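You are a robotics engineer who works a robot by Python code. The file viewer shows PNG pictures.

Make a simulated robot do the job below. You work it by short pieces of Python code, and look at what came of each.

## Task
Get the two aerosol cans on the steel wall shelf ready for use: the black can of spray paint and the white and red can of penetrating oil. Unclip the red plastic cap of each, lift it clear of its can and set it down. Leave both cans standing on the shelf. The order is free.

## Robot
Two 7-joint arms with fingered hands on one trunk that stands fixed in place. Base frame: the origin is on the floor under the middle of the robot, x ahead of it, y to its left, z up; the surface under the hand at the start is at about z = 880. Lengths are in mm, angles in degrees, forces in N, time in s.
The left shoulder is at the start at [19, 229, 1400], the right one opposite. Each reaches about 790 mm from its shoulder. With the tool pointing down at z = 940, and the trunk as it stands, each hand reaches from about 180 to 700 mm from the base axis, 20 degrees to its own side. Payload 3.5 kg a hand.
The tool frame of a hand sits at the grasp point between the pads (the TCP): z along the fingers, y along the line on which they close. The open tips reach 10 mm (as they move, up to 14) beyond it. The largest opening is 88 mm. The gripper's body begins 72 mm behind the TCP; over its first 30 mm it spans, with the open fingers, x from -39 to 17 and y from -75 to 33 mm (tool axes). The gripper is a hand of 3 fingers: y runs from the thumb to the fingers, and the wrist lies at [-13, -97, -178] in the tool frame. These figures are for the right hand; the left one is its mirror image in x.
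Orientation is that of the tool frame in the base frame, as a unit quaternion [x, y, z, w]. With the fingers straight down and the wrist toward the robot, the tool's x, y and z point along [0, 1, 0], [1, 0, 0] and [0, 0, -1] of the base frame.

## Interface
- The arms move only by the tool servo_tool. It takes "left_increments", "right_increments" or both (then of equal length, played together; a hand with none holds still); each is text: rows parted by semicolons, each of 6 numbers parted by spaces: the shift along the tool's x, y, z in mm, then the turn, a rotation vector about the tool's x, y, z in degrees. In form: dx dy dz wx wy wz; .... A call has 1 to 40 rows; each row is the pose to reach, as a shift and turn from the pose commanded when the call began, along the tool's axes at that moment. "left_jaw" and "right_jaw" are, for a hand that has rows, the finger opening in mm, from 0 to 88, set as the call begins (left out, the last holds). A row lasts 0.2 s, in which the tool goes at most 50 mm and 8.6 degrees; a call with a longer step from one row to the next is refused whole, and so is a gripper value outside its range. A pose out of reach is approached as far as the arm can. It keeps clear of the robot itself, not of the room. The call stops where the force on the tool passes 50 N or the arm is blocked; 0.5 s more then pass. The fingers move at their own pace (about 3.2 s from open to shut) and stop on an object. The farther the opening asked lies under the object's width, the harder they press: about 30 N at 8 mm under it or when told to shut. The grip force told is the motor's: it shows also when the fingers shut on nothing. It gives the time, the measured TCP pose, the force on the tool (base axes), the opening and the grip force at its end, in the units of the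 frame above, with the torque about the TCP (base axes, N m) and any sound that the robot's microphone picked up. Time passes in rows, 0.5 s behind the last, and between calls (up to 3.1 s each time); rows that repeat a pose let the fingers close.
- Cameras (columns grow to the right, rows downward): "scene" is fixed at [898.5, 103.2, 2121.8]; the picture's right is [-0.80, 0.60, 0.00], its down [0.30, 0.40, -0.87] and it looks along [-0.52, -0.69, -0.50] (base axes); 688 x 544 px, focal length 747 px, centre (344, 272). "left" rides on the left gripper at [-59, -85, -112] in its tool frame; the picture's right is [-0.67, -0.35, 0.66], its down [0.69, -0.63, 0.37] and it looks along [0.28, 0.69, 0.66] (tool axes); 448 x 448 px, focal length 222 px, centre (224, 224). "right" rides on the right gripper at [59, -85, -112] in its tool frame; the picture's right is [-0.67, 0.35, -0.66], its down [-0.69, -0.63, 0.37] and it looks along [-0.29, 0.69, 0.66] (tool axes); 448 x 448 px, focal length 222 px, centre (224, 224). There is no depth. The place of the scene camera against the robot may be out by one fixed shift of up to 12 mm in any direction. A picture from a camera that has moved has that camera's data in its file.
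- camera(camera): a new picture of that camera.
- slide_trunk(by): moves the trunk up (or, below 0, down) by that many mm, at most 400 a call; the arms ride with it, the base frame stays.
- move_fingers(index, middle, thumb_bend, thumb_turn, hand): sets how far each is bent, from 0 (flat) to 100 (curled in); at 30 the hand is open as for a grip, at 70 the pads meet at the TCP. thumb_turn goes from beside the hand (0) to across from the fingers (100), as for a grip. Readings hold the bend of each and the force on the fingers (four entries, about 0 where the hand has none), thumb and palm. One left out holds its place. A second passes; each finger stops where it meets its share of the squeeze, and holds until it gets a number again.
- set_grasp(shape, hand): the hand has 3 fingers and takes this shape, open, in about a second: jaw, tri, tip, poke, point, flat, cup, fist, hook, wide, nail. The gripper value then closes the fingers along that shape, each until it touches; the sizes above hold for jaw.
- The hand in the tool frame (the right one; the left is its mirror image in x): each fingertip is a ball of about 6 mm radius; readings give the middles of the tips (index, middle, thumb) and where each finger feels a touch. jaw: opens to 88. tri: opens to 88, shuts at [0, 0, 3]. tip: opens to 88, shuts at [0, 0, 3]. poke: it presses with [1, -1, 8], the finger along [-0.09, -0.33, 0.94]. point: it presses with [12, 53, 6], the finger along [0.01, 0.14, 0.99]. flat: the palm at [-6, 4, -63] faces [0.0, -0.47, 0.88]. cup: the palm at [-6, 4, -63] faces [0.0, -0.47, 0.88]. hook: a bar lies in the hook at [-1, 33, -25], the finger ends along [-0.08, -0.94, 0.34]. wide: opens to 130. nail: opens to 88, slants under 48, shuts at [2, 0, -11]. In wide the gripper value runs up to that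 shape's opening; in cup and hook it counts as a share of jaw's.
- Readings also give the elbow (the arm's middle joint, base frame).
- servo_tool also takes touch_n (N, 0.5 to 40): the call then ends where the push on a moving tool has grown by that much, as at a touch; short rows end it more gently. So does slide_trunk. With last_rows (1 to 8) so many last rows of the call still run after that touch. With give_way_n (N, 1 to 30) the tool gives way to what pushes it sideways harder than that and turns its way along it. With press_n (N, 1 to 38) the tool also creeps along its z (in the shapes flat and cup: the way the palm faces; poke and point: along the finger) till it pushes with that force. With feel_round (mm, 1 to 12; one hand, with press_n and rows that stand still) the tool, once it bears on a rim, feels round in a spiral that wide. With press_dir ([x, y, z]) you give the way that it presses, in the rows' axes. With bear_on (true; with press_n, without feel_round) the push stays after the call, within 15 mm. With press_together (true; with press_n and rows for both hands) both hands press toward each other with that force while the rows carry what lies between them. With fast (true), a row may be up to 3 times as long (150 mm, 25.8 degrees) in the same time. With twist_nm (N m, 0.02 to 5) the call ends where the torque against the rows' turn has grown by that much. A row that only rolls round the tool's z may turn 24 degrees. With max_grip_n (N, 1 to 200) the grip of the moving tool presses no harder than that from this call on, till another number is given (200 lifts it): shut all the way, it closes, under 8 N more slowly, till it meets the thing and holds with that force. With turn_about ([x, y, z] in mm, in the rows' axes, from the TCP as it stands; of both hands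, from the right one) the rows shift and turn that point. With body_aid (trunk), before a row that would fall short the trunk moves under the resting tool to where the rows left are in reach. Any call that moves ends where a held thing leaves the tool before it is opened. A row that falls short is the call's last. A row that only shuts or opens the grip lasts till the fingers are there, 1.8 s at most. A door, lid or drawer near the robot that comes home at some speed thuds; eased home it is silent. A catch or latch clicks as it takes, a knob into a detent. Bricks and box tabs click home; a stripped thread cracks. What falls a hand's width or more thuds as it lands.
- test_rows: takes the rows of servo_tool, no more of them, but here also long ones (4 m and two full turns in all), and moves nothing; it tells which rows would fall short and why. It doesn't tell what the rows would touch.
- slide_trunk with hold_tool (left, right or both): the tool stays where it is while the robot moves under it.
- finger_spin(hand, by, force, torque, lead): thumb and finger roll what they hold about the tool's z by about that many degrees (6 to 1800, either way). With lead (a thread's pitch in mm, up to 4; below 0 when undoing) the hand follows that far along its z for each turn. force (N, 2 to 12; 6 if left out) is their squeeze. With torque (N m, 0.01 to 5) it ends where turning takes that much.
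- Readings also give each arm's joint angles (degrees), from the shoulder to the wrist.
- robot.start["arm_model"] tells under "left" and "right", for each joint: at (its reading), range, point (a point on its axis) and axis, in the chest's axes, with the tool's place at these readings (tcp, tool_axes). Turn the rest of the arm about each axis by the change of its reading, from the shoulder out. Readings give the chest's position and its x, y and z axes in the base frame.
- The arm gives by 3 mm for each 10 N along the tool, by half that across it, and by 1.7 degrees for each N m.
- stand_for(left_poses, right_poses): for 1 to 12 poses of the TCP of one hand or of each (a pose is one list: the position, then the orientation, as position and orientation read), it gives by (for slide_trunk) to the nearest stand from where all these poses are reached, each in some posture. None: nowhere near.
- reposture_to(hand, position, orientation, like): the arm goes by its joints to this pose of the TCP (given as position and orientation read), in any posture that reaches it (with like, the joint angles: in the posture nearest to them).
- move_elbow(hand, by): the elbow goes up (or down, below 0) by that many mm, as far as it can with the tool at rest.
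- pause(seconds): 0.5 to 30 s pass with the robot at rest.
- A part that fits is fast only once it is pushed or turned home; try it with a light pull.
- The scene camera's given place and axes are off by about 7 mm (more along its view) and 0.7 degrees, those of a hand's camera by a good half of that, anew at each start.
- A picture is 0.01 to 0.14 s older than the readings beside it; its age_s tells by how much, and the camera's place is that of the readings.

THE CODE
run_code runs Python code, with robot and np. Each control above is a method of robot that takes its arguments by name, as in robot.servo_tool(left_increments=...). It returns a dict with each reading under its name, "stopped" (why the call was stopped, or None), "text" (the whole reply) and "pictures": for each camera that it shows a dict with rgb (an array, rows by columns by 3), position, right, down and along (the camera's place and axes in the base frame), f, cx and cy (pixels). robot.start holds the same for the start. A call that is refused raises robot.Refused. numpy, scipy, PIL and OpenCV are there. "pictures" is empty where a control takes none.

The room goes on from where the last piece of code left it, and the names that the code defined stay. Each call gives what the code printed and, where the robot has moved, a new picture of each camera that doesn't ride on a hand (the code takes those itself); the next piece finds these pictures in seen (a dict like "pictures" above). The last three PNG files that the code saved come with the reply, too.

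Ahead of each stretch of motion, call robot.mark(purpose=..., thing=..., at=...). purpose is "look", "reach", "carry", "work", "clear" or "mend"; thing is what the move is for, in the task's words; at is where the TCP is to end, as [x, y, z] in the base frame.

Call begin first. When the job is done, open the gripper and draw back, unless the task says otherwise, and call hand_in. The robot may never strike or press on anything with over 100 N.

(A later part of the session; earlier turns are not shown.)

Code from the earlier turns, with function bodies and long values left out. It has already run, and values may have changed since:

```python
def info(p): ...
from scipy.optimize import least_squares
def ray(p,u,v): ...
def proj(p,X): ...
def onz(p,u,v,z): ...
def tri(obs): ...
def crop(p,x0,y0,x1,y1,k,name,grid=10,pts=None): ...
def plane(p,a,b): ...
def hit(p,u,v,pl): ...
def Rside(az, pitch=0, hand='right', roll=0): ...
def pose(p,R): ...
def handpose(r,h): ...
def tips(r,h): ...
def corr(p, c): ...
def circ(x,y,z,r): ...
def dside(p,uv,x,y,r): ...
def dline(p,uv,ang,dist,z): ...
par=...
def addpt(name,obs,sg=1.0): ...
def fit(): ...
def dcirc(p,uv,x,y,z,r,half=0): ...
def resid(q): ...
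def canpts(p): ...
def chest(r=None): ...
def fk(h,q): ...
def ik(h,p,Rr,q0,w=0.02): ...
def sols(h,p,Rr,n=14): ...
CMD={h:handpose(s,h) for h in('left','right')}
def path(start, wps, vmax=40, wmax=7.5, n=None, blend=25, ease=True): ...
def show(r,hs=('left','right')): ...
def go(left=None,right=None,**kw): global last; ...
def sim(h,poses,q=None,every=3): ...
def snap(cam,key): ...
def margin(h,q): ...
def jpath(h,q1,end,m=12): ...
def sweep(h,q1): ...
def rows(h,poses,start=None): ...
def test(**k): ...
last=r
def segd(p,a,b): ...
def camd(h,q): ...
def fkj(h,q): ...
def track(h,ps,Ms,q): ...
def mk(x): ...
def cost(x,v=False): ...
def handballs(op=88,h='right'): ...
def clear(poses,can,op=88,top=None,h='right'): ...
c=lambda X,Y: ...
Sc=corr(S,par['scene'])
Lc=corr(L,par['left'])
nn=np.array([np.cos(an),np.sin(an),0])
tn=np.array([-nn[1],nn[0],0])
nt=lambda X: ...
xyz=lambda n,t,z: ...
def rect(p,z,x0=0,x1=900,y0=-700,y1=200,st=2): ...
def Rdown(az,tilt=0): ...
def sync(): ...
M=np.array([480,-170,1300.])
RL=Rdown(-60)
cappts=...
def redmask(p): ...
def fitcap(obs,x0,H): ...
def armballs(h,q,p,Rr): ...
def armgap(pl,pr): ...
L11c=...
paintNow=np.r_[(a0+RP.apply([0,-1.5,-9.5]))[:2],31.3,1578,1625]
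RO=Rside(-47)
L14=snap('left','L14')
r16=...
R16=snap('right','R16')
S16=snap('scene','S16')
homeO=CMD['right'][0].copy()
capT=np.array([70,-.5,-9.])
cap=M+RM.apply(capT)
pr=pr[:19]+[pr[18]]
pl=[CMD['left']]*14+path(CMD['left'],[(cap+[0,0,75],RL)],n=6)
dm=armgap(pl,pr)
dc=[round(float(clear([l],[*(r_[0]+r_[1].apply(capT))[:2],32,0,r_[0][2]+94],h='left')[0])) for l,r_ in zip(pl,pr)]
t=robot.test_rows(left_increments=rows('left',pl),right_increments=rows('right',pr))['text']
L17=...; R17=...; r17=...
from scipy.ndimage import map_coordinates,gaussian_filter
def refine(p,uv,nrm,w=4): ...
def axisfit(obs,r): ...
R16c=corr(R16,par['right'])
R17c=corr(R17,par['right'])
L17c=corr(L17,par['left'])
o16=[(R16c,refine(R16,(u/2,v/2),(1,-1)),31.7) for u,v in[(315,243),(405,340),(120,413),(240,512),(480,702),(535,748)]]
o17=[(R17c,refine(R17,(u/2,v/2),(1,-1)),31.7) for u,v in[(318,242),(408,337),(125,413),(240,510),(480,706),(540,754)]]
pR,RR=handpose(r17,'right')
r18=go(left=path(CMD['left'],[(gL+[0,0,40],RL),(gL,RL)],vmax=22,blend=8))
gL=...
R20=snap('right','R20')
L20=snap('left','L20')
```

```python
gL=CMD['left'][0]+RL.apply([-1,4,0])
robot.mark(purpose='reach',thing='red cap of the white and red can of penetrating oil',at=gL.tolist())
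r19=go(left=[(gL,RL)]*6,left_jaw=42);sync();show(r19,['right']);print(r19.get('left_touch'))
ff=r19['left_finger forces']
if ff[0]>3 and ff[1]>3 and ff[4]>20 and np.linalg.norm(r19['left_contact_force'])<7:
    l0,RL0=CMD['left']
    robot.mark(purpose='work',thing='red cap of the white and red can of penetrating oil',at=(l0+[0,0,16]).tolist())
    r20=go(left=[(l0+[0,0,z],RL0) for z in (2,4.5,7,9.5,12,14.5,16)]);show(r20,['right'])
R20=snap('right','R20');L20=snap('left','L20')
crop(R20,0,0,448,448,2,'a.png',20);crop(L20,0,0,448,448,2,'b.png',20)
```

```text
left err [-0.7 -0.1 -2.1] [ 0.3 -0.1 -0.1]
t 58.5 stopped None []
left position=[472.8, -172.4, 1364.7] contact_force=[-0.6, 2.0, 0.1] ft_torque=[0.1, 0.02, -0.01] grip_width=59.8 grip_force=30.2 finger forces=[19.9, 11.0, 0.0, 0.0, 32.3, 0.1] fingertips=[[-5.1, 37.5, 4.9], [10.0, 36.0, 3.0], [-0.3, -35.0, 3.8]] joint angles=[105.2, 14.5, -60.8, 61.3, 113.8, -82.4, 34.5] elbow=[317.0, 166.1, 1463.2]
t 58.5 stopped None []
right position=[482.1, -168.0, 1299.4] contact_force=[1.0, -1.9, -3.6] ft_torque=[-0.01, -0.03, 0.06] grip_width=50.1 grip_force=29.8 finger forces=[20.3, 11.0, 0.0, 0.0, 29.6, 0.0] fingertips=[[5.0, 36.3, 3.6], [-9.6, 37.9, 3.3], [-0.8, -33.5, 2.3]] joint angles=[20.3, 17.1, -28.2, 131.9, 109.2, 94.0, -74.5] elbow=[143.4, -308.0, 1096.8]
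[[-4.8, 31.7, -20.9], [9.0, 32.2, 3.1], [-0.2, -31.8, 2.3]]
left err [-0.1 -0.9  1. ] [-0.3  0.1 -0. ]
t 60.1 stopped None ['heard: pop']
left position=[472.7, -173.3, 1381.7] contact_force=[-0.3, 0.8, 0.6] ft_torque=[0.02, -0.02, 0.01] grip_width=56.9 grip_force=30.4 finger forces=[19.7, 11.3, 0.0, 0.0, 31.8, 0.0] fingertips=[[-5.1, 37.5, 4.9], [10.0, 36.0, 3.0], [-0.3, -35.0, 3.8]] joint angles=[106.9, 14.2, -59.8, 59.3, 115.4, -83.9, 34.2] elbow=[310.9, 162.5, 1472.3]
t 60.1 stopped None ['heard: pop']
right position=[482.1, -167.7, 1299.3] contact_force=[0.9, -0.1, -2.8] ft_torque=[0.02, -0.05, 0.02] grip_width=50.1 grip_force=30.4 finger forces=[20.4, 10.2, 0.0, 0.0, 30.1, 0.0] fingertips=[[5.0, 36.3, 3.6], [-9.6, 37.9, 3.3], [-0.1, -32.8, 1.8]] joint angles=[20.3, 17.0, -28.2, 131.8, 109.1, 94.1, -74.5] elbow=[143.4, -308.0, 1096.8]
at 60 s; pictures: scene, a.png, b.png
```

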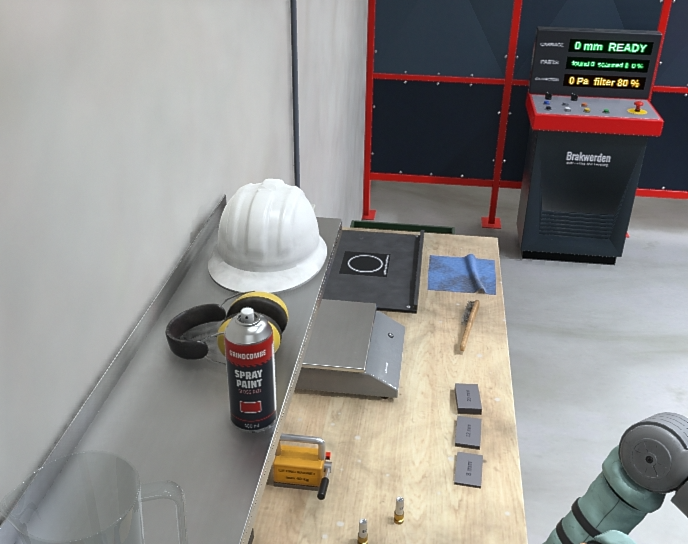

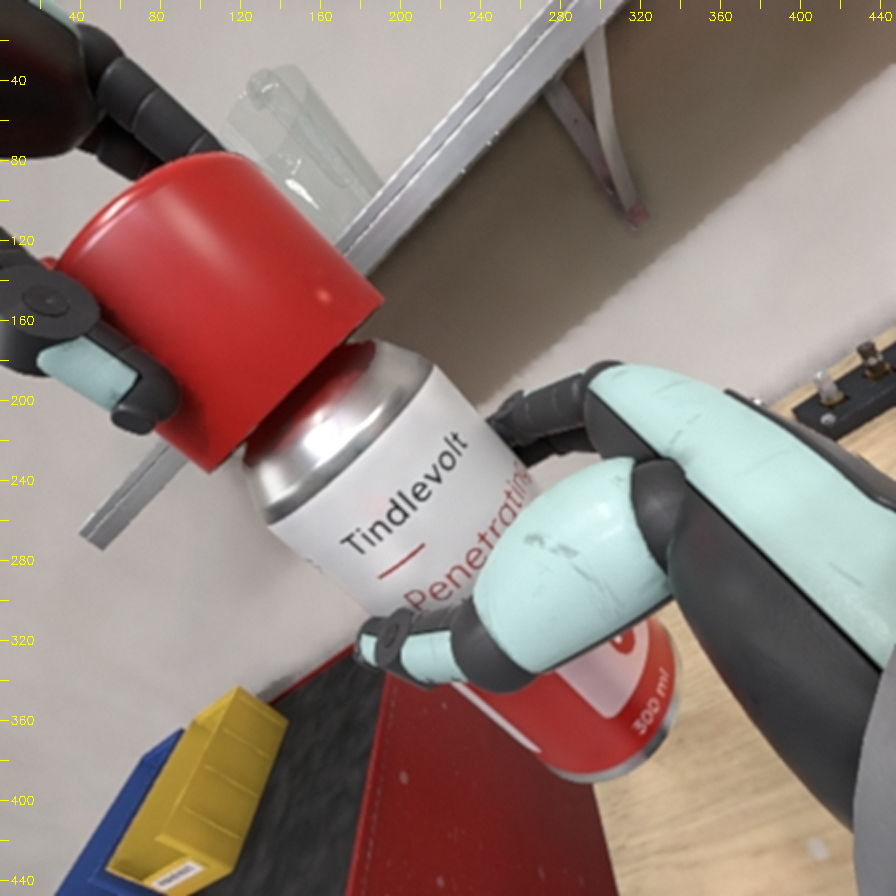

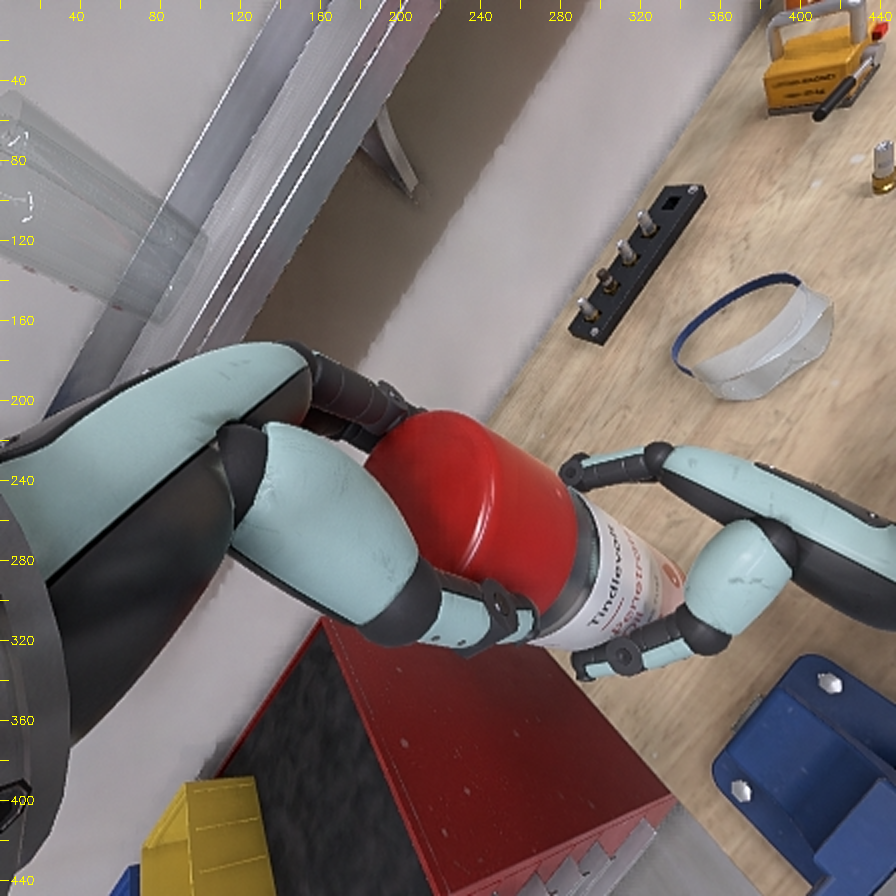

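```python
sync()
L14c=corr(L14,par['left'])
for a,b in (((411,311),(440.5,328)),((351.5,299),(388,388)),((411.5,283),(392,302))):
    X,e=tri([(Lc,*a),(L14c,*b)]);print(nt(X),e)
print(nt(onz(L11c,165,376,890)),nt(onz(L11c,196,446,880)))
Ca=xyz(405,108,880)
l1=CMD['left'][0]+[0,0,48];hO=homeO+tn*3
m0=CMD['right'][0];d=(hO-nn*135-m0);d[2]=0;d/=np.linalg.norm(d)
pr=[CMD['right']]*3+path(CMD['right'],[(m0+d*80,Rside(8)),(hO+[0,0,18]-nn*135+tn*8,Rside(-35)),(hO+[0,0,20]-nn*60+tn*8,RO),(hO+[0,0,18]-nn*10,RO),(hO+[0,0,9],RO)],vmax=36,blend=16,n=21)
pl=path(CMD['left'],[(l1,RL)],n=3,ease=False)+[(l1,RL)]*2+path((l1,RL),[([445,-105,1390],RL),([420,-120,1200],RL),(Ca+[0,0,160],RL),(Ca+[0,0,45],RL)],n=19,blend=50)
dm=armgap(pl,pr);print(dm)
print([round(float(np.linalg.norm(a[0][:2]-b[0][:2]))) for a,b in zip(pl,pr)]);print([round(a[0][2]-22-b[0][2]-90) for a,b in zip(pl,pr)],clear(pr,paintNow,60).min())
print(robot.test_rows(left_increments=rows('left',pl+[(Ca+[0,0,18],RL)]),right_increments=rows('right',pr+[(hO,RO)]))['text'])
B_=handballs(88,'left');X=Ca+[0,0,21]+RL.apply(B_[:,:3]);print(np.c_[X@nn,X@tn+B_[:,3],X[:,2]][-10:])
```

```text
[ 297.7  197.4 1020.6] [array([-0.1,  0.2]), array([-0.2, -0.3])]
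[ 298.4  330.6 1049.7] [array([-0.3,  0.2]), array([-0.1, -0.7])]
[386.9 202.8 928.3] [array([-0. ,  0.4]), array([-0.5, -0.4])]
[411.2 188.3 890. ] [349.1 190.8 880. ]
[72, 88, 104, 102, 98, 89, 84, 72, 58, 58, 58, 63, 79, 93, 99, 98, 96, 100, 109, 124, 151, 188, 214, 224]
[11, 11, 11, 11, 26, 62, 108, 150, 182, 204, 220, 237, 253, 266, 276, 283, 290, 299, 316, 338, 364, 391, 409, 416]
[-14, 2, 18, 18, 18, 13, -3, -42, -89, -140, -195, -250, -304, -357, -408, -458, -507, -553, -586, -618, -651, -684, -704, -710] 18.67205405173763
every row is in reach
left fingertips at the last pose, as now bent (base frame): [[375.0, -247.0, 894.0], [387.0, -238.0, 896.0], [343.0, -181.0, 896.0]]
right fingertips at the last pose, as now bent (base frame): [[577.0, -579.0, 1517.0], [576.0, -580.0, 1503.0], [627.0, -531.0, 1513.0]]
[[ 415.9  132.3  979. ]
 [ 405.4  138.9  987.5]
 [ 394.8  145.4  996. ]
 [ 384.3  152.  1004.5]
 [ 373.7  158.6 1013. ]
 [ 355.2  176.6 1026. ]
 [ 345.   180.1 1039.2]
 [ 334.9  183.5 1052.5]
 [ 324.7  186.9 1065.8]
 [ 314.6  190.4 1079. ]]
at 60 s; pictures: scene
```

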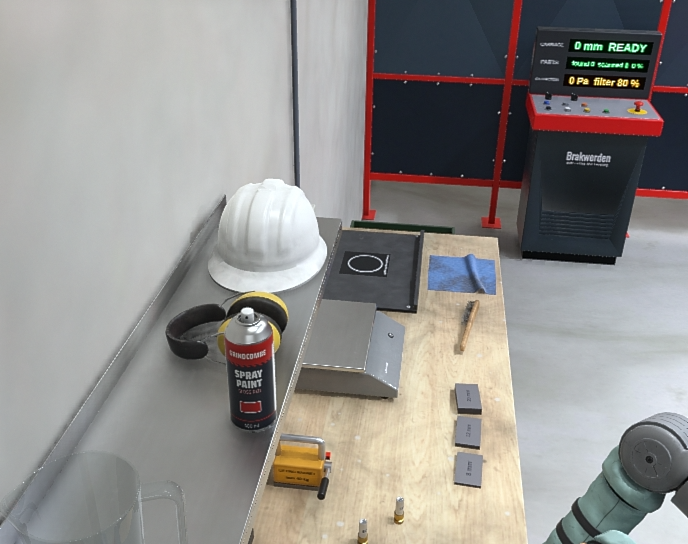

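```python
def visegap(p,Rr,q):
    U=armballs('left',q,p,Rr);Q=np.c_[U[:,:3]@nn,U[:,:3]@tn,U[:,2]]
    d1=np.linalg.norm(np.maximum(np.maximum([255,197,880]-Q,Q-[340,340,1045]),0),axis=1)
    d2=np.linalg.norm(np.maximum(np.maximum([255,188,880]-Q,Q-[420,370,915]),0),axis=1)
    return (np.minimum(d1,d2)-U[:,3]).min()
for n_,t_,az in ((405,108,-60),(405,108,-45),(415,102,-45),(425,97,-50),(435,90,-55),(400,110,-35),(372,-45,-65)):
    C=xyz(n_,t_,900);Rl=Rdown(az);q,e=ik('left',C,Rl,np.array([57.8,-11,-93.2,63.6,42,-49.7,62.9]),.1)
    print(n_,t_,az,q,'vise %.0f'%visegap(C,Rl,q),'capgap %.0f'%(np.linalg.norm(C[:2]-[290.5,-243])-63),end=' ')
    test(left=[(l1,RL),([445,-105,1390],RL),([440,20,1200],RL),([400,-60,1060],Rl),(C+[0,0,60],Rl),(C,Rl)],right=[pr[3],pr[-1],pr[-1],pr[-1],pr[-1],pr[-1]])
```

```text
405 108 -60 [ 61.6  -8.  -93.5  53.8  52.4 -37.5  47. ] vise 12 capgap 15 every row is in reach
left fingertips at the last pose, as now bent (base frame): [[375.0, -247.0, 896.0], [387.0, -238.0, 898.0], [343.0, -181.0, 898.0]]
right fingertips at the last pose, as now bent (base frame): [[577.0, -579.0, 1526.0], [576.0, -580.0, 1512.0], [627.0, -531.0, 1522.0]]
405 108 -45 [ 57.3  -9.7 -89.2  55.2  40.  -50.3  69.6] vise 25 capgap 15 every row is in reach
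left fingertips at the last pose, as now bent (base frame): [[384.0, -242.0, 896.0], [393.0, -230.0, 898.0], [335.0, -187.0, 898.0]]
right fingertips at the last pose, as now bent (base frame): [[577.0, -579.0, 1526.0], [576.0, -580.0, 1512.0], [627.0, -531.0, 1522.0]]
415 102 -45 [ 58.2 -12.7 -89.3  50.3  41.2 -48.3  67.7] vise 30 capgap 14 every row is in reach
left fingertips at the last pose, as now bent (base frame): [[386.0, -253.0, 896.0], [396.0, -241.0, 898.0], [338.0, -198.0, 898.0]]
right fingertips at the last pose, as now bent (base frame): [[577.0, -579.0, 1526.0], [576.0, -580.0, 1512.0], [627.0, -531.0, 1522.0]]
425 97 -50 [ 59.9 -15.1 -90.2  44.6  46.5 -42.1  57.4] vise 30 capgap 16 every row is in reach
left fingertips at the last pose, as now bent (base frame): [[387.0, -266.0, 896.0], [397.0, -255.0, 898.0], [344.0, -207.0, 898.0]]
right fingertips at the last pose, as now bent (base frame): [[577.0, -579.0, 1526.0], [576.0, -580.0, 1512.0], [627.0, -531.0, 1522.0]]
435 90 -55 [ 60.7 -18.6 -89.7  37.2  53.8 -36.7  43.3] vise 32 capgap 17 left hand would fall short: row 6 (row 6: the arm would meet the robot's body; short by 17.0 mm and 0.0 degrees; the last pose is in reach with the trunk moved by -50.0 mm; with body_aid the robot looks for a place from which the rows are in reach)
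left fingertips at the last pose, as now bent (base frame): [[387.0, -280.0, 896.0], [398.0, -269.0, 898.0], [349.0, -217.0, 898.0]]
right fingertips at the last pose, as now bent (base frame): [[577.0, -579.0, 1526.0], [576.0, -580.0, 1512.0], [627.0, -531.0, 1522.0]]
400 110 -35 [ 54.5 -10.7 -86.9  56.5  35.3 -59.7  82.3] vise 34 capgap 16 every row is in reach
left fingertips at the last pose, as now bent (base frame): [[386.0, -233.0, 896.0], [393.0, -219.0, 898.0], [329.0, -187.0, 898.0]]
right fingertips at the last pose, as now bent (base frame): [[577.0, -579.0, 1526.0], [576.0, -580.0, 1512.0], [627.0, -531.0, 1522.0]]
372 -45 -65 [ 50.6 -23.  -91.4  52.   38.7 -48.7  54.1] vise 101 capgap 17 left hand would fall short: row 5, 6 (row 5: the arm would meet the robot's body; short by 23.0 mm and 0.0 degrees; no clear posture reaches the last pose from here; it does with the tool turned by [-28.0, 10.0, 0.0] degrees about the base axes; with body_aid the robot looks for a place from which the rows are in reach)
left fingertips at the last pose, as now bent (base frame): [[240.0, -333.0, 896.0], [253.0, -325.0, 898.0], [214.0, -265.0, 898.0]]
right fingertips at the last pose, as now bent (base frame): [[577.0, -579.0, 1526.0], [576.0, -580.0, 1512.0], [627.0, -531.0, 1522.0]]
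at 60 s; pictures: scene
```

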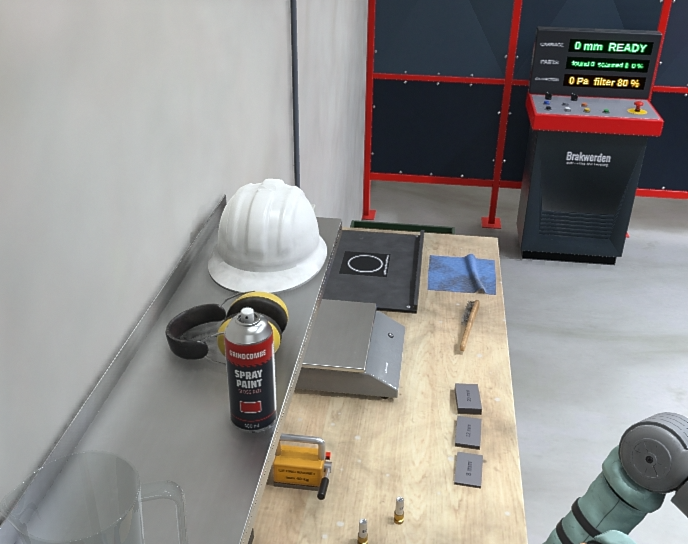

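```python
Ca=xyz(408,106,880);RL2=Rdown(-36)
pl=path(CMD['left'],[(l1,RL)],n=3,ease=False)+[(l1,RL)]*2+path((l1,RL),[([450,-105,1390],RL),([420,-125,1190],RL),(Ca+[0,0,150],RL2),(Ca+[0,0,34],RL2)],n=19,blend=50)
dm=armgap(pl,pr);print(dm)
q=np.array(last['left_joint angles']);vg=[]
for a in pl: q,e=ik('left',*a,q,.1);vg.append(round(visegap(*a,q)))
print(vg,max(np.linalg.norm(pl[i+1][0]-pl[i][0]) for i in range(23)),max(np.degrees((x[i+1][1]*x[i][1].inv()).magnitude()) for i in range(23) for x in(pl,pr)))
t=robot.test_rows(left_increments=rows('left',pl+[(Ca+[0,0,16],RL2)]),right_increments=rows('right',pr+[(hO,RO)]))['text'];print(t)
if 'every row' in t and min(dm)>45 and min(vg)>30:
    robot.mark(purpose='carry',thing='white and red can of penetrating oil and its red cap',at=hO.tolist())
    r21=go(left=pl,right=pr);sync()
    R21=snap('right','R21');L21=snap('left','L21')
    crop(R21,0,0,448,448,2,'a.png',20,pts=canpts(corr(R21,par['right'])));crop(L21,0,0,448,448,2,'b.png',20)
```

```text
[72, 88, 104, 102, 98, 90, 85, 75, 61, 59, 59, 65, 79, 94, 99, 94, 84, 79, 91, 104, 137, 177, 206, 217]
[353, 368, 384, 384, 384, 377, 362, 339, 311, 279, 245, 211, 177, 144, 113, 86, 68, 65, 77, 86, 67, 51, 46, 45] 34.79139704568123 4.436553219438357
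every row is in reach
left fingertips at the last pose, as now bent (base frame): [[389.0, -242.0, 892.0], [396.0, -228.0, 894.0], [333.0, -195.0, 894.0]]
right fingertips at the last pose, as now bent (base frame): [[577.0, -579.0, 1517.0], [576.0, -580.0, 1503.0], [627.0, -531.0, 1513.0]]
left err [-1.6  0.9  0.2] [0.  0.4 0.3]
right err [-0.9 -0.7  0.3] [ 0.1 -0.   0.3]
t 65.4 stopped None []
left position=[361.2, -213.8, 914.2] contact_force=[0.0, -0.2, 0.2] ft_torque=[-0.06, 0.02, 0.0] grip_width=54.4 grip_force=29.9 finger forces=[16.7, 13.3, 0.0, 0.1, 30.2, 0.0] fingertips=[[-4.7, 38.4, 4.9], [8.5, 37.2, 4.1], [-0.4, -34.4, 3.0]] joint angles=[62.1, -10.1, -92.8, 59.3, 42.6, -59.4, 87.6] elbow=[250.6, 113.6, 1212.0]
right position=[600.2, -552.7, 1523.0] contact_force=[-0.2, -0.4, -2.4] ft_torque=[-0.01, -0.01, -0.02] grip_width=50.2 grip_force=29.8 finger forces=[19.5, 10.3, 0.0, 0.0, 29.5, 0.0] fingertips=[[6.1, 35.3, 3.6], [-9.0, 36.8, 3.2], [-0.1, -32.8, 1.8]] joint angles=[72.6, 32.8, 5.1, 55.5, 86.2, 100.8, -72.9] elbow=[313.1, -334.4, 1344.2]
at 65 s; pictures: scene, a.png, b.png
```

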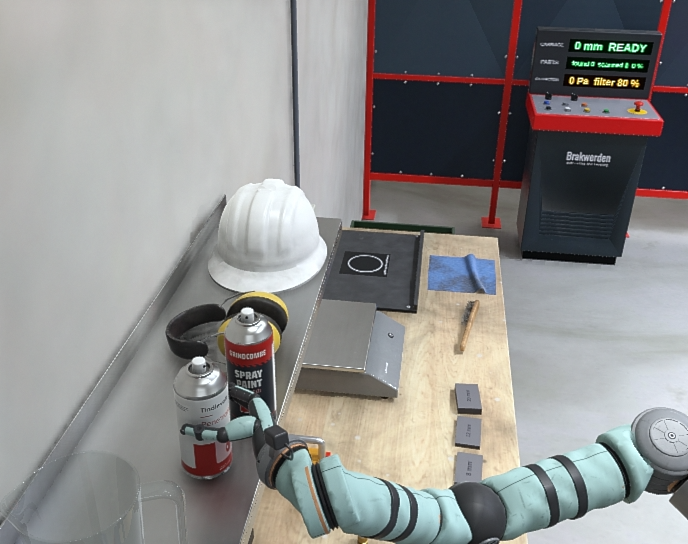

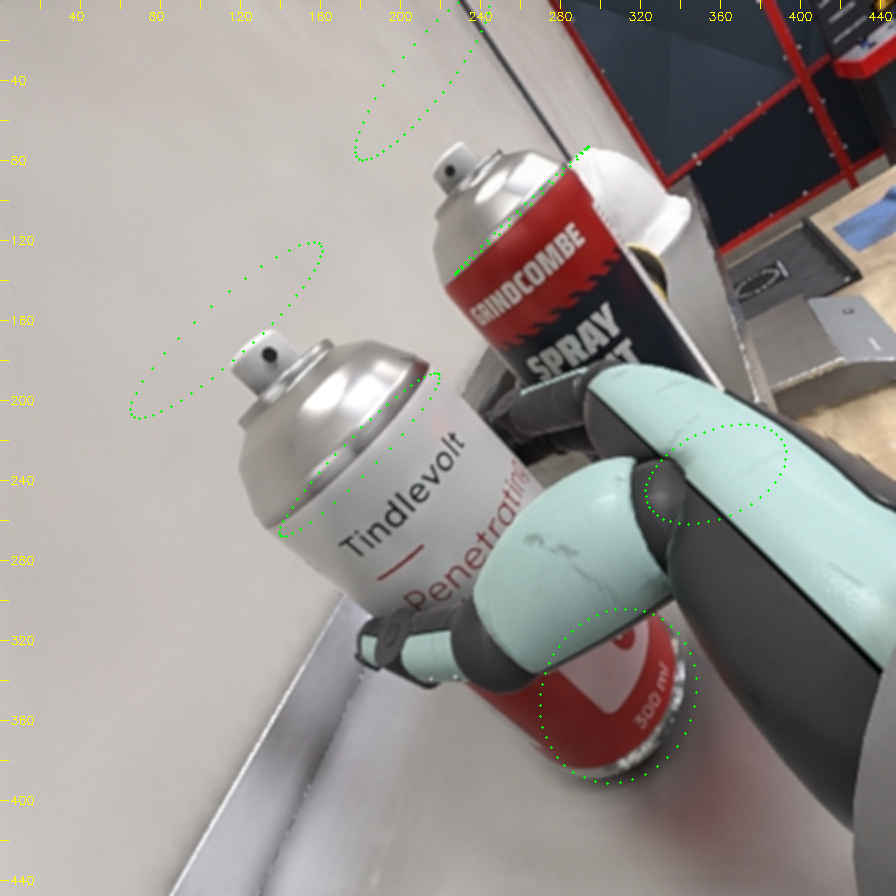

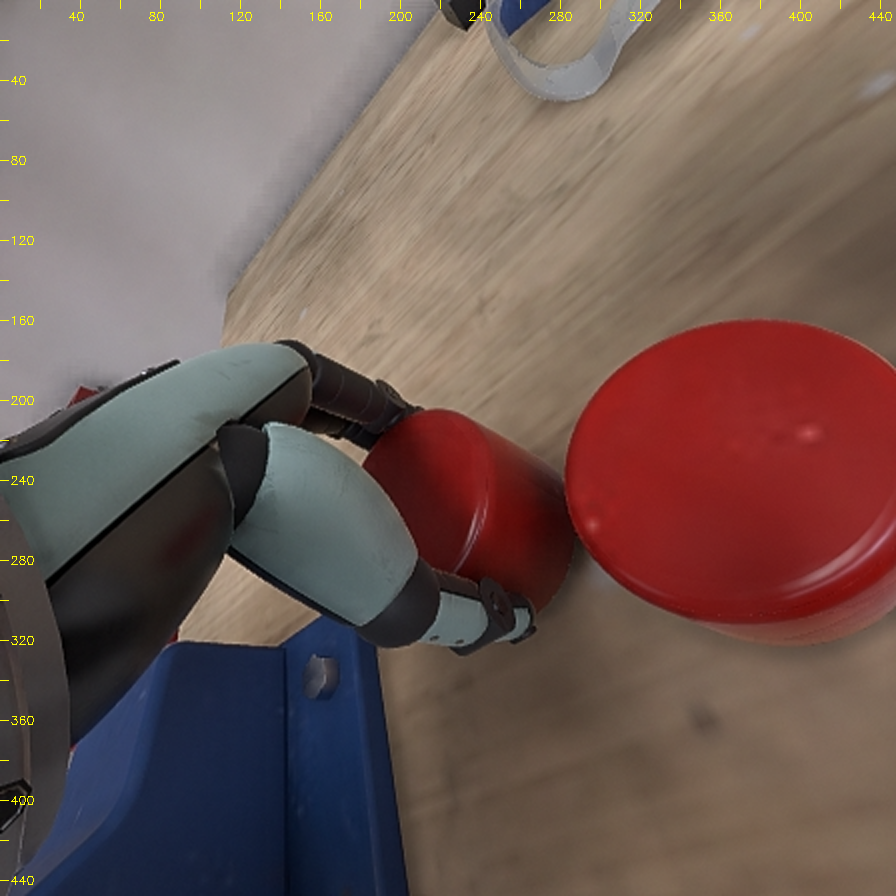

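```python
b0=CMD['left'][0]
robot.mark(purpose='carry',thing='red cap of the white and red can of penetrating oil',at=[b0[0],b0[1],901.])
r22=go(left=[(np.r_[b0[:2],z],RL2) for z in (910,906,903.5,901.5,899.5,897.5,896)],touch_n=3);sync()
a0=CMD['right'][0]
robot.mark(purpose='carry',thing='white and red can of penetrating oil',at=[a0[0],a0[1],1513.7])
r23=go(right=[(np.r_[a0[:2],z],RO) for z in (1520,1517,1515,1513.5,1512.5)],touch_n=5);sync();show(r23,['left'])
R23=snap('right','R23');L23=snap('left','L23')
crop(R23,0,0,448,448,2,'a.png',20,pts=canpts(corr(R23,par['right'])));crop(L23,0,0,448,448,2,'b.png',20)
```

```text
left err [-0.3 -0.9  6.2] [0.1 0.2 0.3]
t 67.2 stopped stopped in row 7 (left hand): the force on the tool changed by as much as was asked; the commanded pose now lies on the row's line, as far along as the tool got []
left position=[360.9, -214.7, 902.2] contact_force=[0.5, 0.6, 2.1] ft_torque=[0.07, 0.01, -0.02] grip_width=54.1 grip_force=30.0 finger forces=[16.9, 12.5, 0.0, 0.0, 29.0, 0.0] fingertips=[[-4.7, 38.4, 4.9], [8.5, 37.2, 4.1], [-0.4, -34.4, 3.0]] joint angles=[58.3, -11.7, -90.7, 55.5, 38.6, -57.8, 84.4] elbow=[238.5, 114.4, 1196.1]
right err [0.  2.  1.7] [-0.   0.1  0.3]
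t 68.4 stopped None []
right position=[600.3, -550.8, 1514.2] contact_force=[0.2, -0.6, 0.5] ft_torque=[-0.07, 0.01, 0.02] grip_width=50.1 grip_force=30.3 finger forces=[18.9, 9.4, 0.0, 0.0, 27.9, 0.0] fingertips=[[3.5, 37.3, 2.7], [-9.0, 36.8, 3.2], [1.5, -33.1, 2.8]] joint angles=[71.1, 32.5, 5.2, 56.7, 86.2, 100.9, -72.6] elbow=[313.0, -335.1, 1336.8]
t 68.4 stopped None []
left position=[360.7, -214.6, 902.3] contact_force=[-0.6, 0.0, 2.2] ft_torque=[0.06, 0.01, -0.04] grip_width=54.1 grip_force=29.9 finger forces=[17.3, 12.6, 0.0, 0.1, 28.8, 0.1] fingertips=[[-4.7, 38.4, 4.9], [8.5, 37.2, 4.1], [-0.4, -34.4, 3.0]] joint angles=[58.3, -11.7, -90.7, 55.4, 38.6, -57.7, 84.4] elbow=[238.5, 114.4, 1196.1]
at 68 s; pictures: scene, a.png, b.png
```

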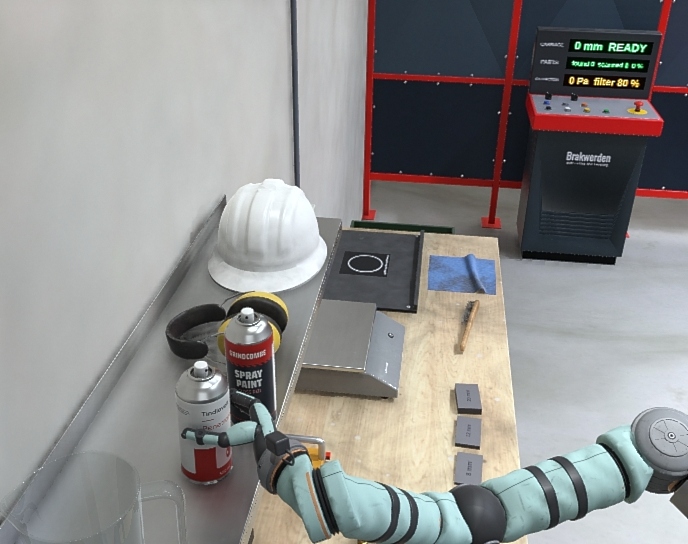

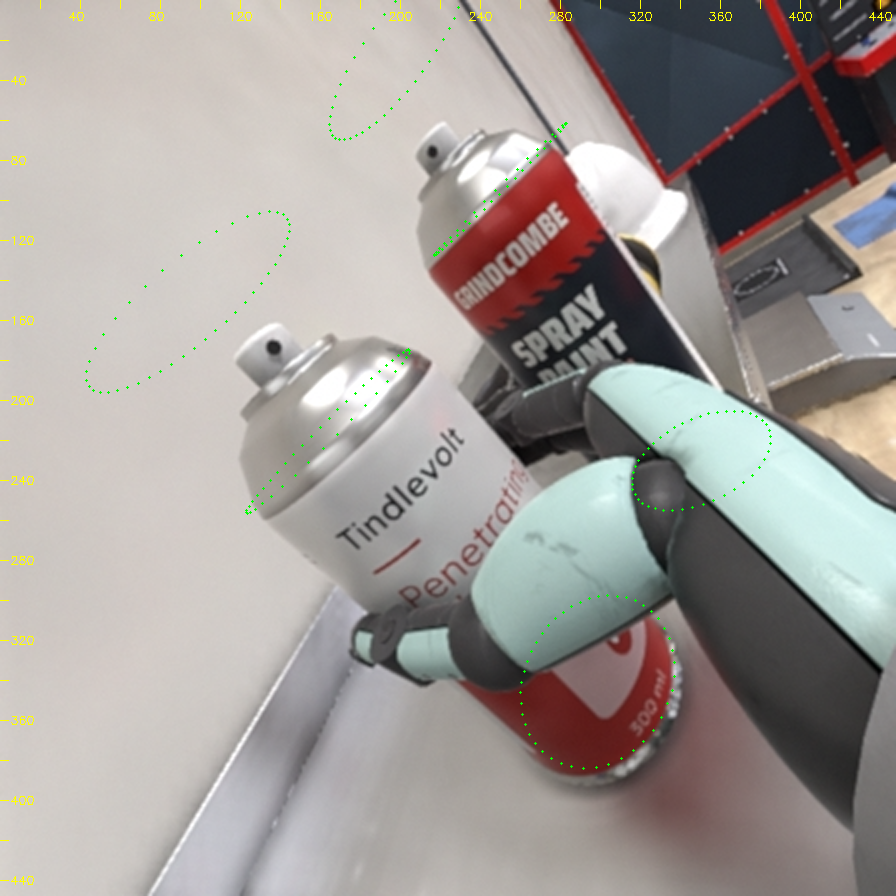

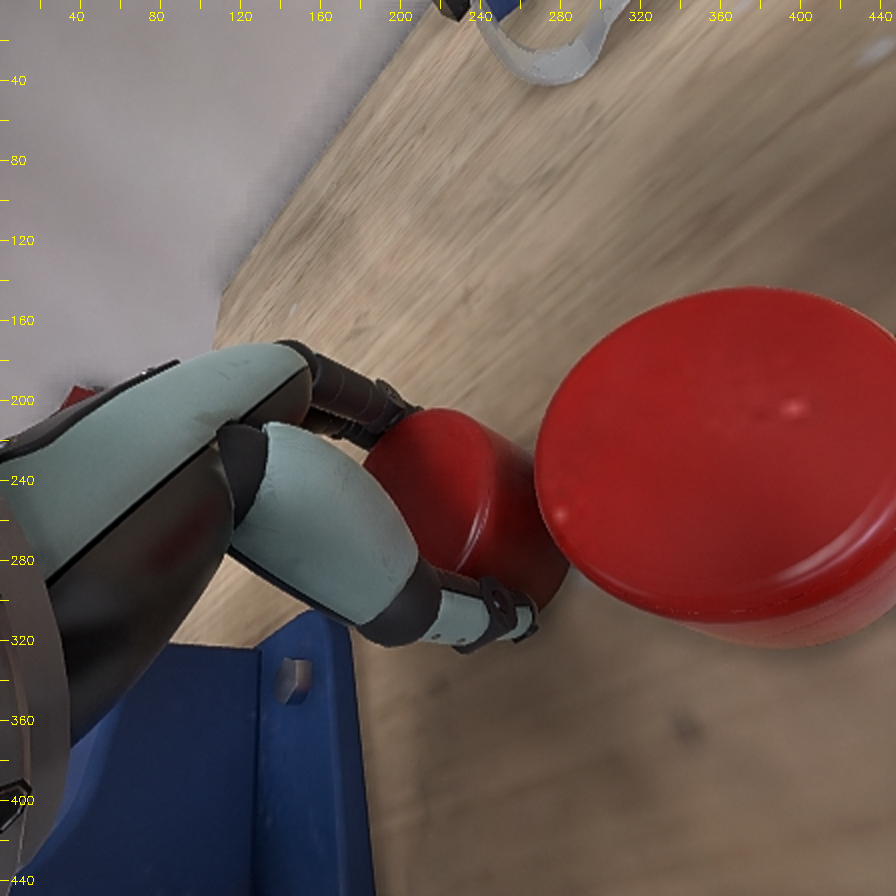

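```python
a0=CMD['right'][0];b0=CMD['left'][0]
pr=path((a0,RO),[(a0+RO.apply([0,-1,-45]),RO),(a0+RO.apply([0,-6,-150]),RO)],n=9,blend=12)
pl=path((b0,RL2),[(b0+[0,0,160],RL2)],n=9)
dm=armgap(pl,pr);print(dm,clear(pr,paintNow))
t=robot.test_rows(left_increments=rows('left',pl),right_increments=rows('right',pr))['text'];print(t)
if 'every row' in t and min(dm)>35:
    robot.mark(purpose='clear',thing='white and red can of penetrating oil and its red cap',at=pr[-1][0].tolist())
    r=go(left=[(b0,RL2)]*4,right=[(a0,RO)]*4,left_jaw=88,right_jaw=88)
    if r['right_grip_width']>76 and r['left_grip_width']>76:
        r24=go(left=pl,right=pr);sync()
R24=snap('right','R24');L24=snap('left','L24');S24=snap('scene','S24')
crop(R24,0,0,448,448,2,'a.png',20);crop(L24,0,0,448,448,2,'b.png',20)
crop(S24,130,260,380,544,4,'c.png',pts=canpts(Sc))
```

```text
[209, 186, 155, 125, 97, 71, 48, 33, 27] [12.1 13.5 16.6 21.9 33.3 48.5 65.8 78.7 85. ]
every row is in reach
left fingertips at the last pose, as now bent (base frame): [[389.0, -242.0, 1056.0], [395.0, -230.0, 1057.0], [333.0, -195.0, 1058.0]]
right fingertips at the last pose, as now bent (base frame): [[478.0, -465.0, 1516.0], [478.0, -465.0, 1503.0], [529.0, -417.0, 1513.0]]
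at 68 s; pictures: scene, a.png, b.png, c.png
```

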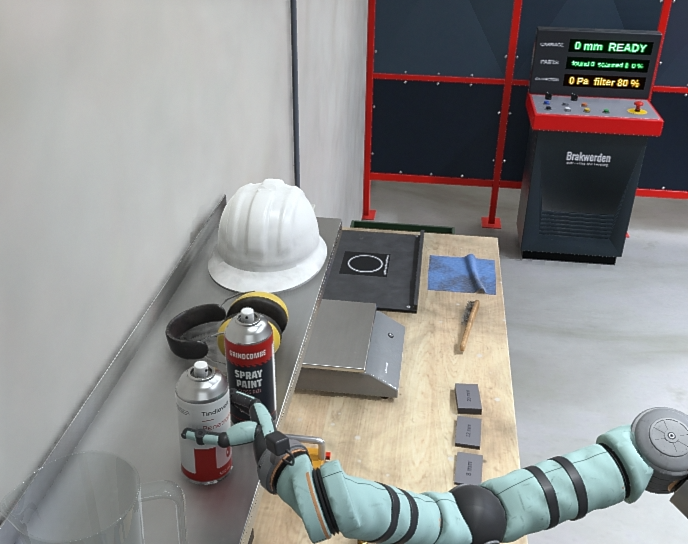

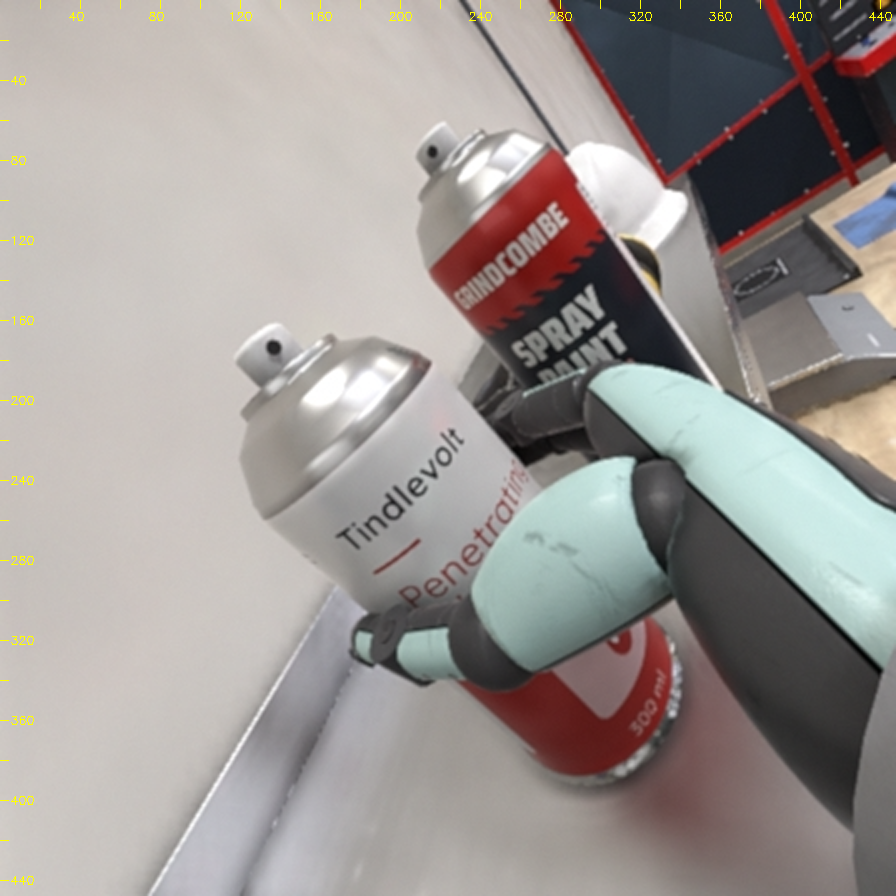

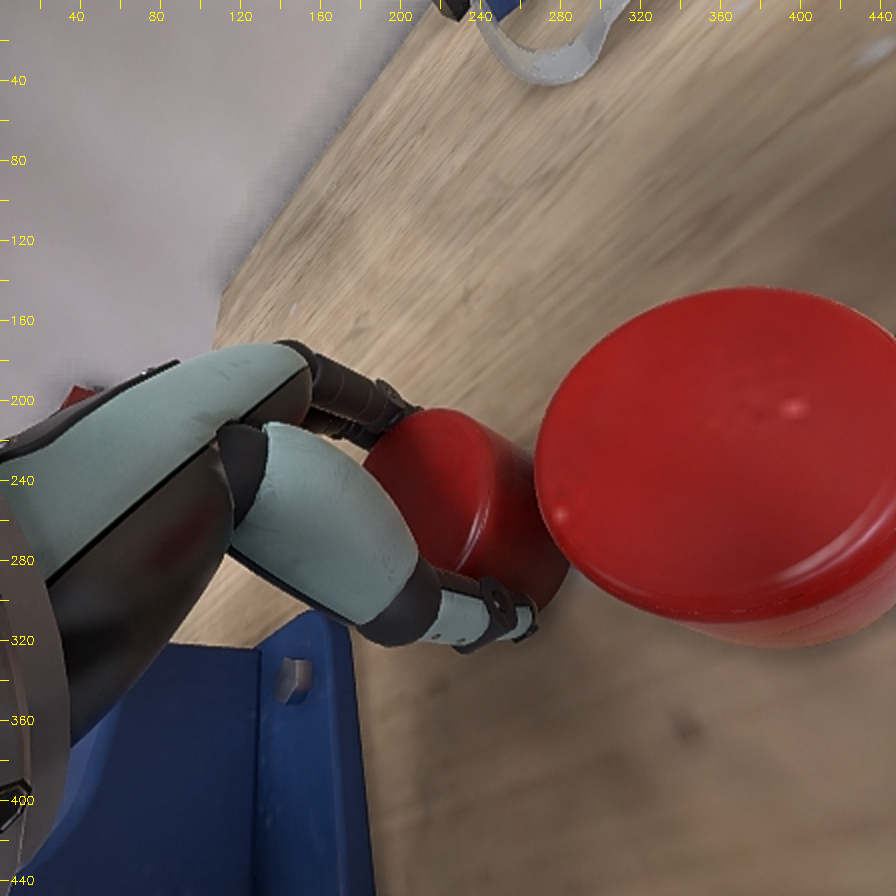

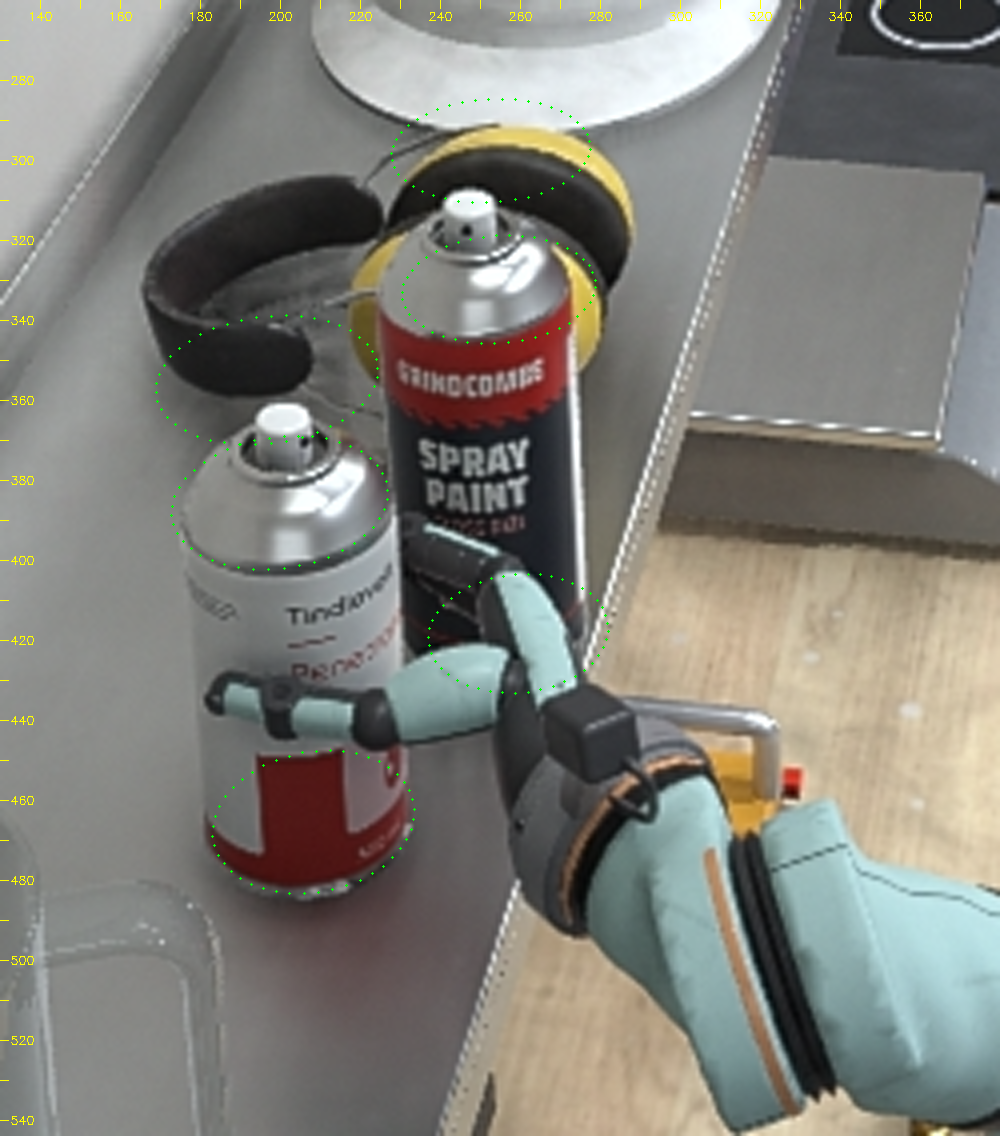

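```python
pr=path((a0,RO),[(a0+RO.apply([0,-1,-45]),RO),(a0+RO.apply([0,-3,-140]),RO)],n=10,blend=12)
pl=path((b0,RL2),[(b0+[0,0,85],RL2),(b0+[0,55,150],RL2)],n=10,blend=15)
dm=armgap(pl,pr);print(dm,clear(pr,paintNow))
q=np.array(last['left_joint angles']);vg=[]
for a in pl: q,e=ik('left',*a,q,.1);vg.append(round(visegap(*a,q)))
print(vg)
t=robot.test_rows(left_increments=rows('left',pl),right_increments=rows('right',pr))['text'];print(t)
if 'every row' in t and min(dm)>45 and min(vg)>30:
    robot.mark(purpose='clear',thing='white and red can of penetrating oil and its red cap',at=pr[-1][0].tolist())
    r=go(left=[(b0,RL2)]*4,right=[(a0,RO)]*4,left_jaw=88,right_jaw=88)
    if r['right_grip_width']>76 and r['left_grip_width']>76:
        r24=go(left=pl,right=pr);sync()
R24=snap('right','R24');L24=snap('left','L24');S24=snap('scene','S24')
crop(R24,0,0,448,448,2,'a.png',20);crop(L24,0,0,448,448,2,'b.png',20)
crop(S24,130,260,380,544,4,'c.png',pts=canpts(Sc))
```

```text
[210, 190, 162, 136, 114, 103, 97, 93, 90, 87] [12.1 12.9 15.4 17.9 23.8 33.6 45.8 59.6 69.8 74.8]
[43, 47, 50, 58, 67, 73, 69, 61, 55, 53]
every row is in reach
left fingertips at the last pose, as now bent (base frame): [[389.0, -187.0, 1046.0], [396.0, -175.0, 1047.0], [333.0, -140.0, 1048.0]]
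right fingertips at the last pose, as now bent (base frame): [[483.0, -474.0, 1516.0], [483.0, -474.0, 1503.0], [533.0, -426.0, 1513.0]]
left err [-1.3 -0.1 -2. ] [-0.3 -0.  -0.4]
right err [-0.1 -1.8 -2.1] [ 0.1  0.1 -0.2]
t 69.7 stopped None []
left position=[359.4, -214.7, 900.3] contact_force=[0.0, -0.3, 0.1] ft_torque=[-0.02, -0.02, -0.03] grip_width=81.9 grip_force=0.0 finger forces=[0.0, 0.0, 0.0, 0.0, 0.0, 0.0] fingertips=[[-4.6, 45.8, 2.6], [10.5, 50.0, 3.7], [0.6, -51.7, -0.2]] joint angles=[58.3, -11.6, -90.9, 55.5, 38.3, -57.3, 84.1] elbow=[239.6, 112.8, 1198.0]
right position=[600.2, -552.6, 1512.1] contact_force=[-0.6, 0.8, 1.0] ft_torque=[0.02, 0.03, 0.0] grip_width=80.9 grip_force=0.1 finger forces=[0.0, 0.2, 0.0, 0.0, 0.1, 0.0] fingertips=[[5.5, 48.0, 2.3], [-8.9, 49.7, 2.8], [0.7, -50.8, 0.8]] joint angles=[71.4, 32.5, 5.1, 55.9, 85.7, 101.2, -72.2] elbow=[313.1, -334.8, 1337.7]
left err [ 0.6 -0.2  0.1] [-0.3 -0.  -0.4]
right err [-0.7 -1.6 -0.5] [ 0.1  0.1 -0.2]
t 72.2 stopped None []
left position=[361.3, -159.8, 1052.4] contact_force=[0.1, -0.5, -0.7] ft_torque=[-0.03, -0.02, 0.01] grip_width=86.9 grip_force=0.1 finger forces=[0.1, 0.1, 0.0, 0.0, 0.0, 0.0] fingertips=[[-4.6, 45.8, 2.6], [10.5, 50.0, 3.7], [-0.5, -50.2, 1.5]] joint angles=[70.7, 8.6, -81.5, 94.5, 57.4, -83.3, 94.9] elbow=[309.3, 191.1, 1264.9]
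right position=[506.3, -448.0, 1513.7] contact_force=[0.1, -0.1, 0.0] ft_torque=[-0.04, -0.01, -0.05] grip_width=81.7 grip_force=0.1 finger forces=[0.0, 0.0, 0.1, 0.0, 0.1, 0.0] fingertips=[[4.9, 49.7, 1.5], [-9.4, 50.4, 3.7], [0.8, -49.9, 1.1]] joint angles=[60.8, 18.3, 7.9, 93.3, 65.0, 116.8, -102.8] elbow=[302.2, -286.2, 1258.4]
at 72 s; pictures: scene, a.png, b.png, c.png
```

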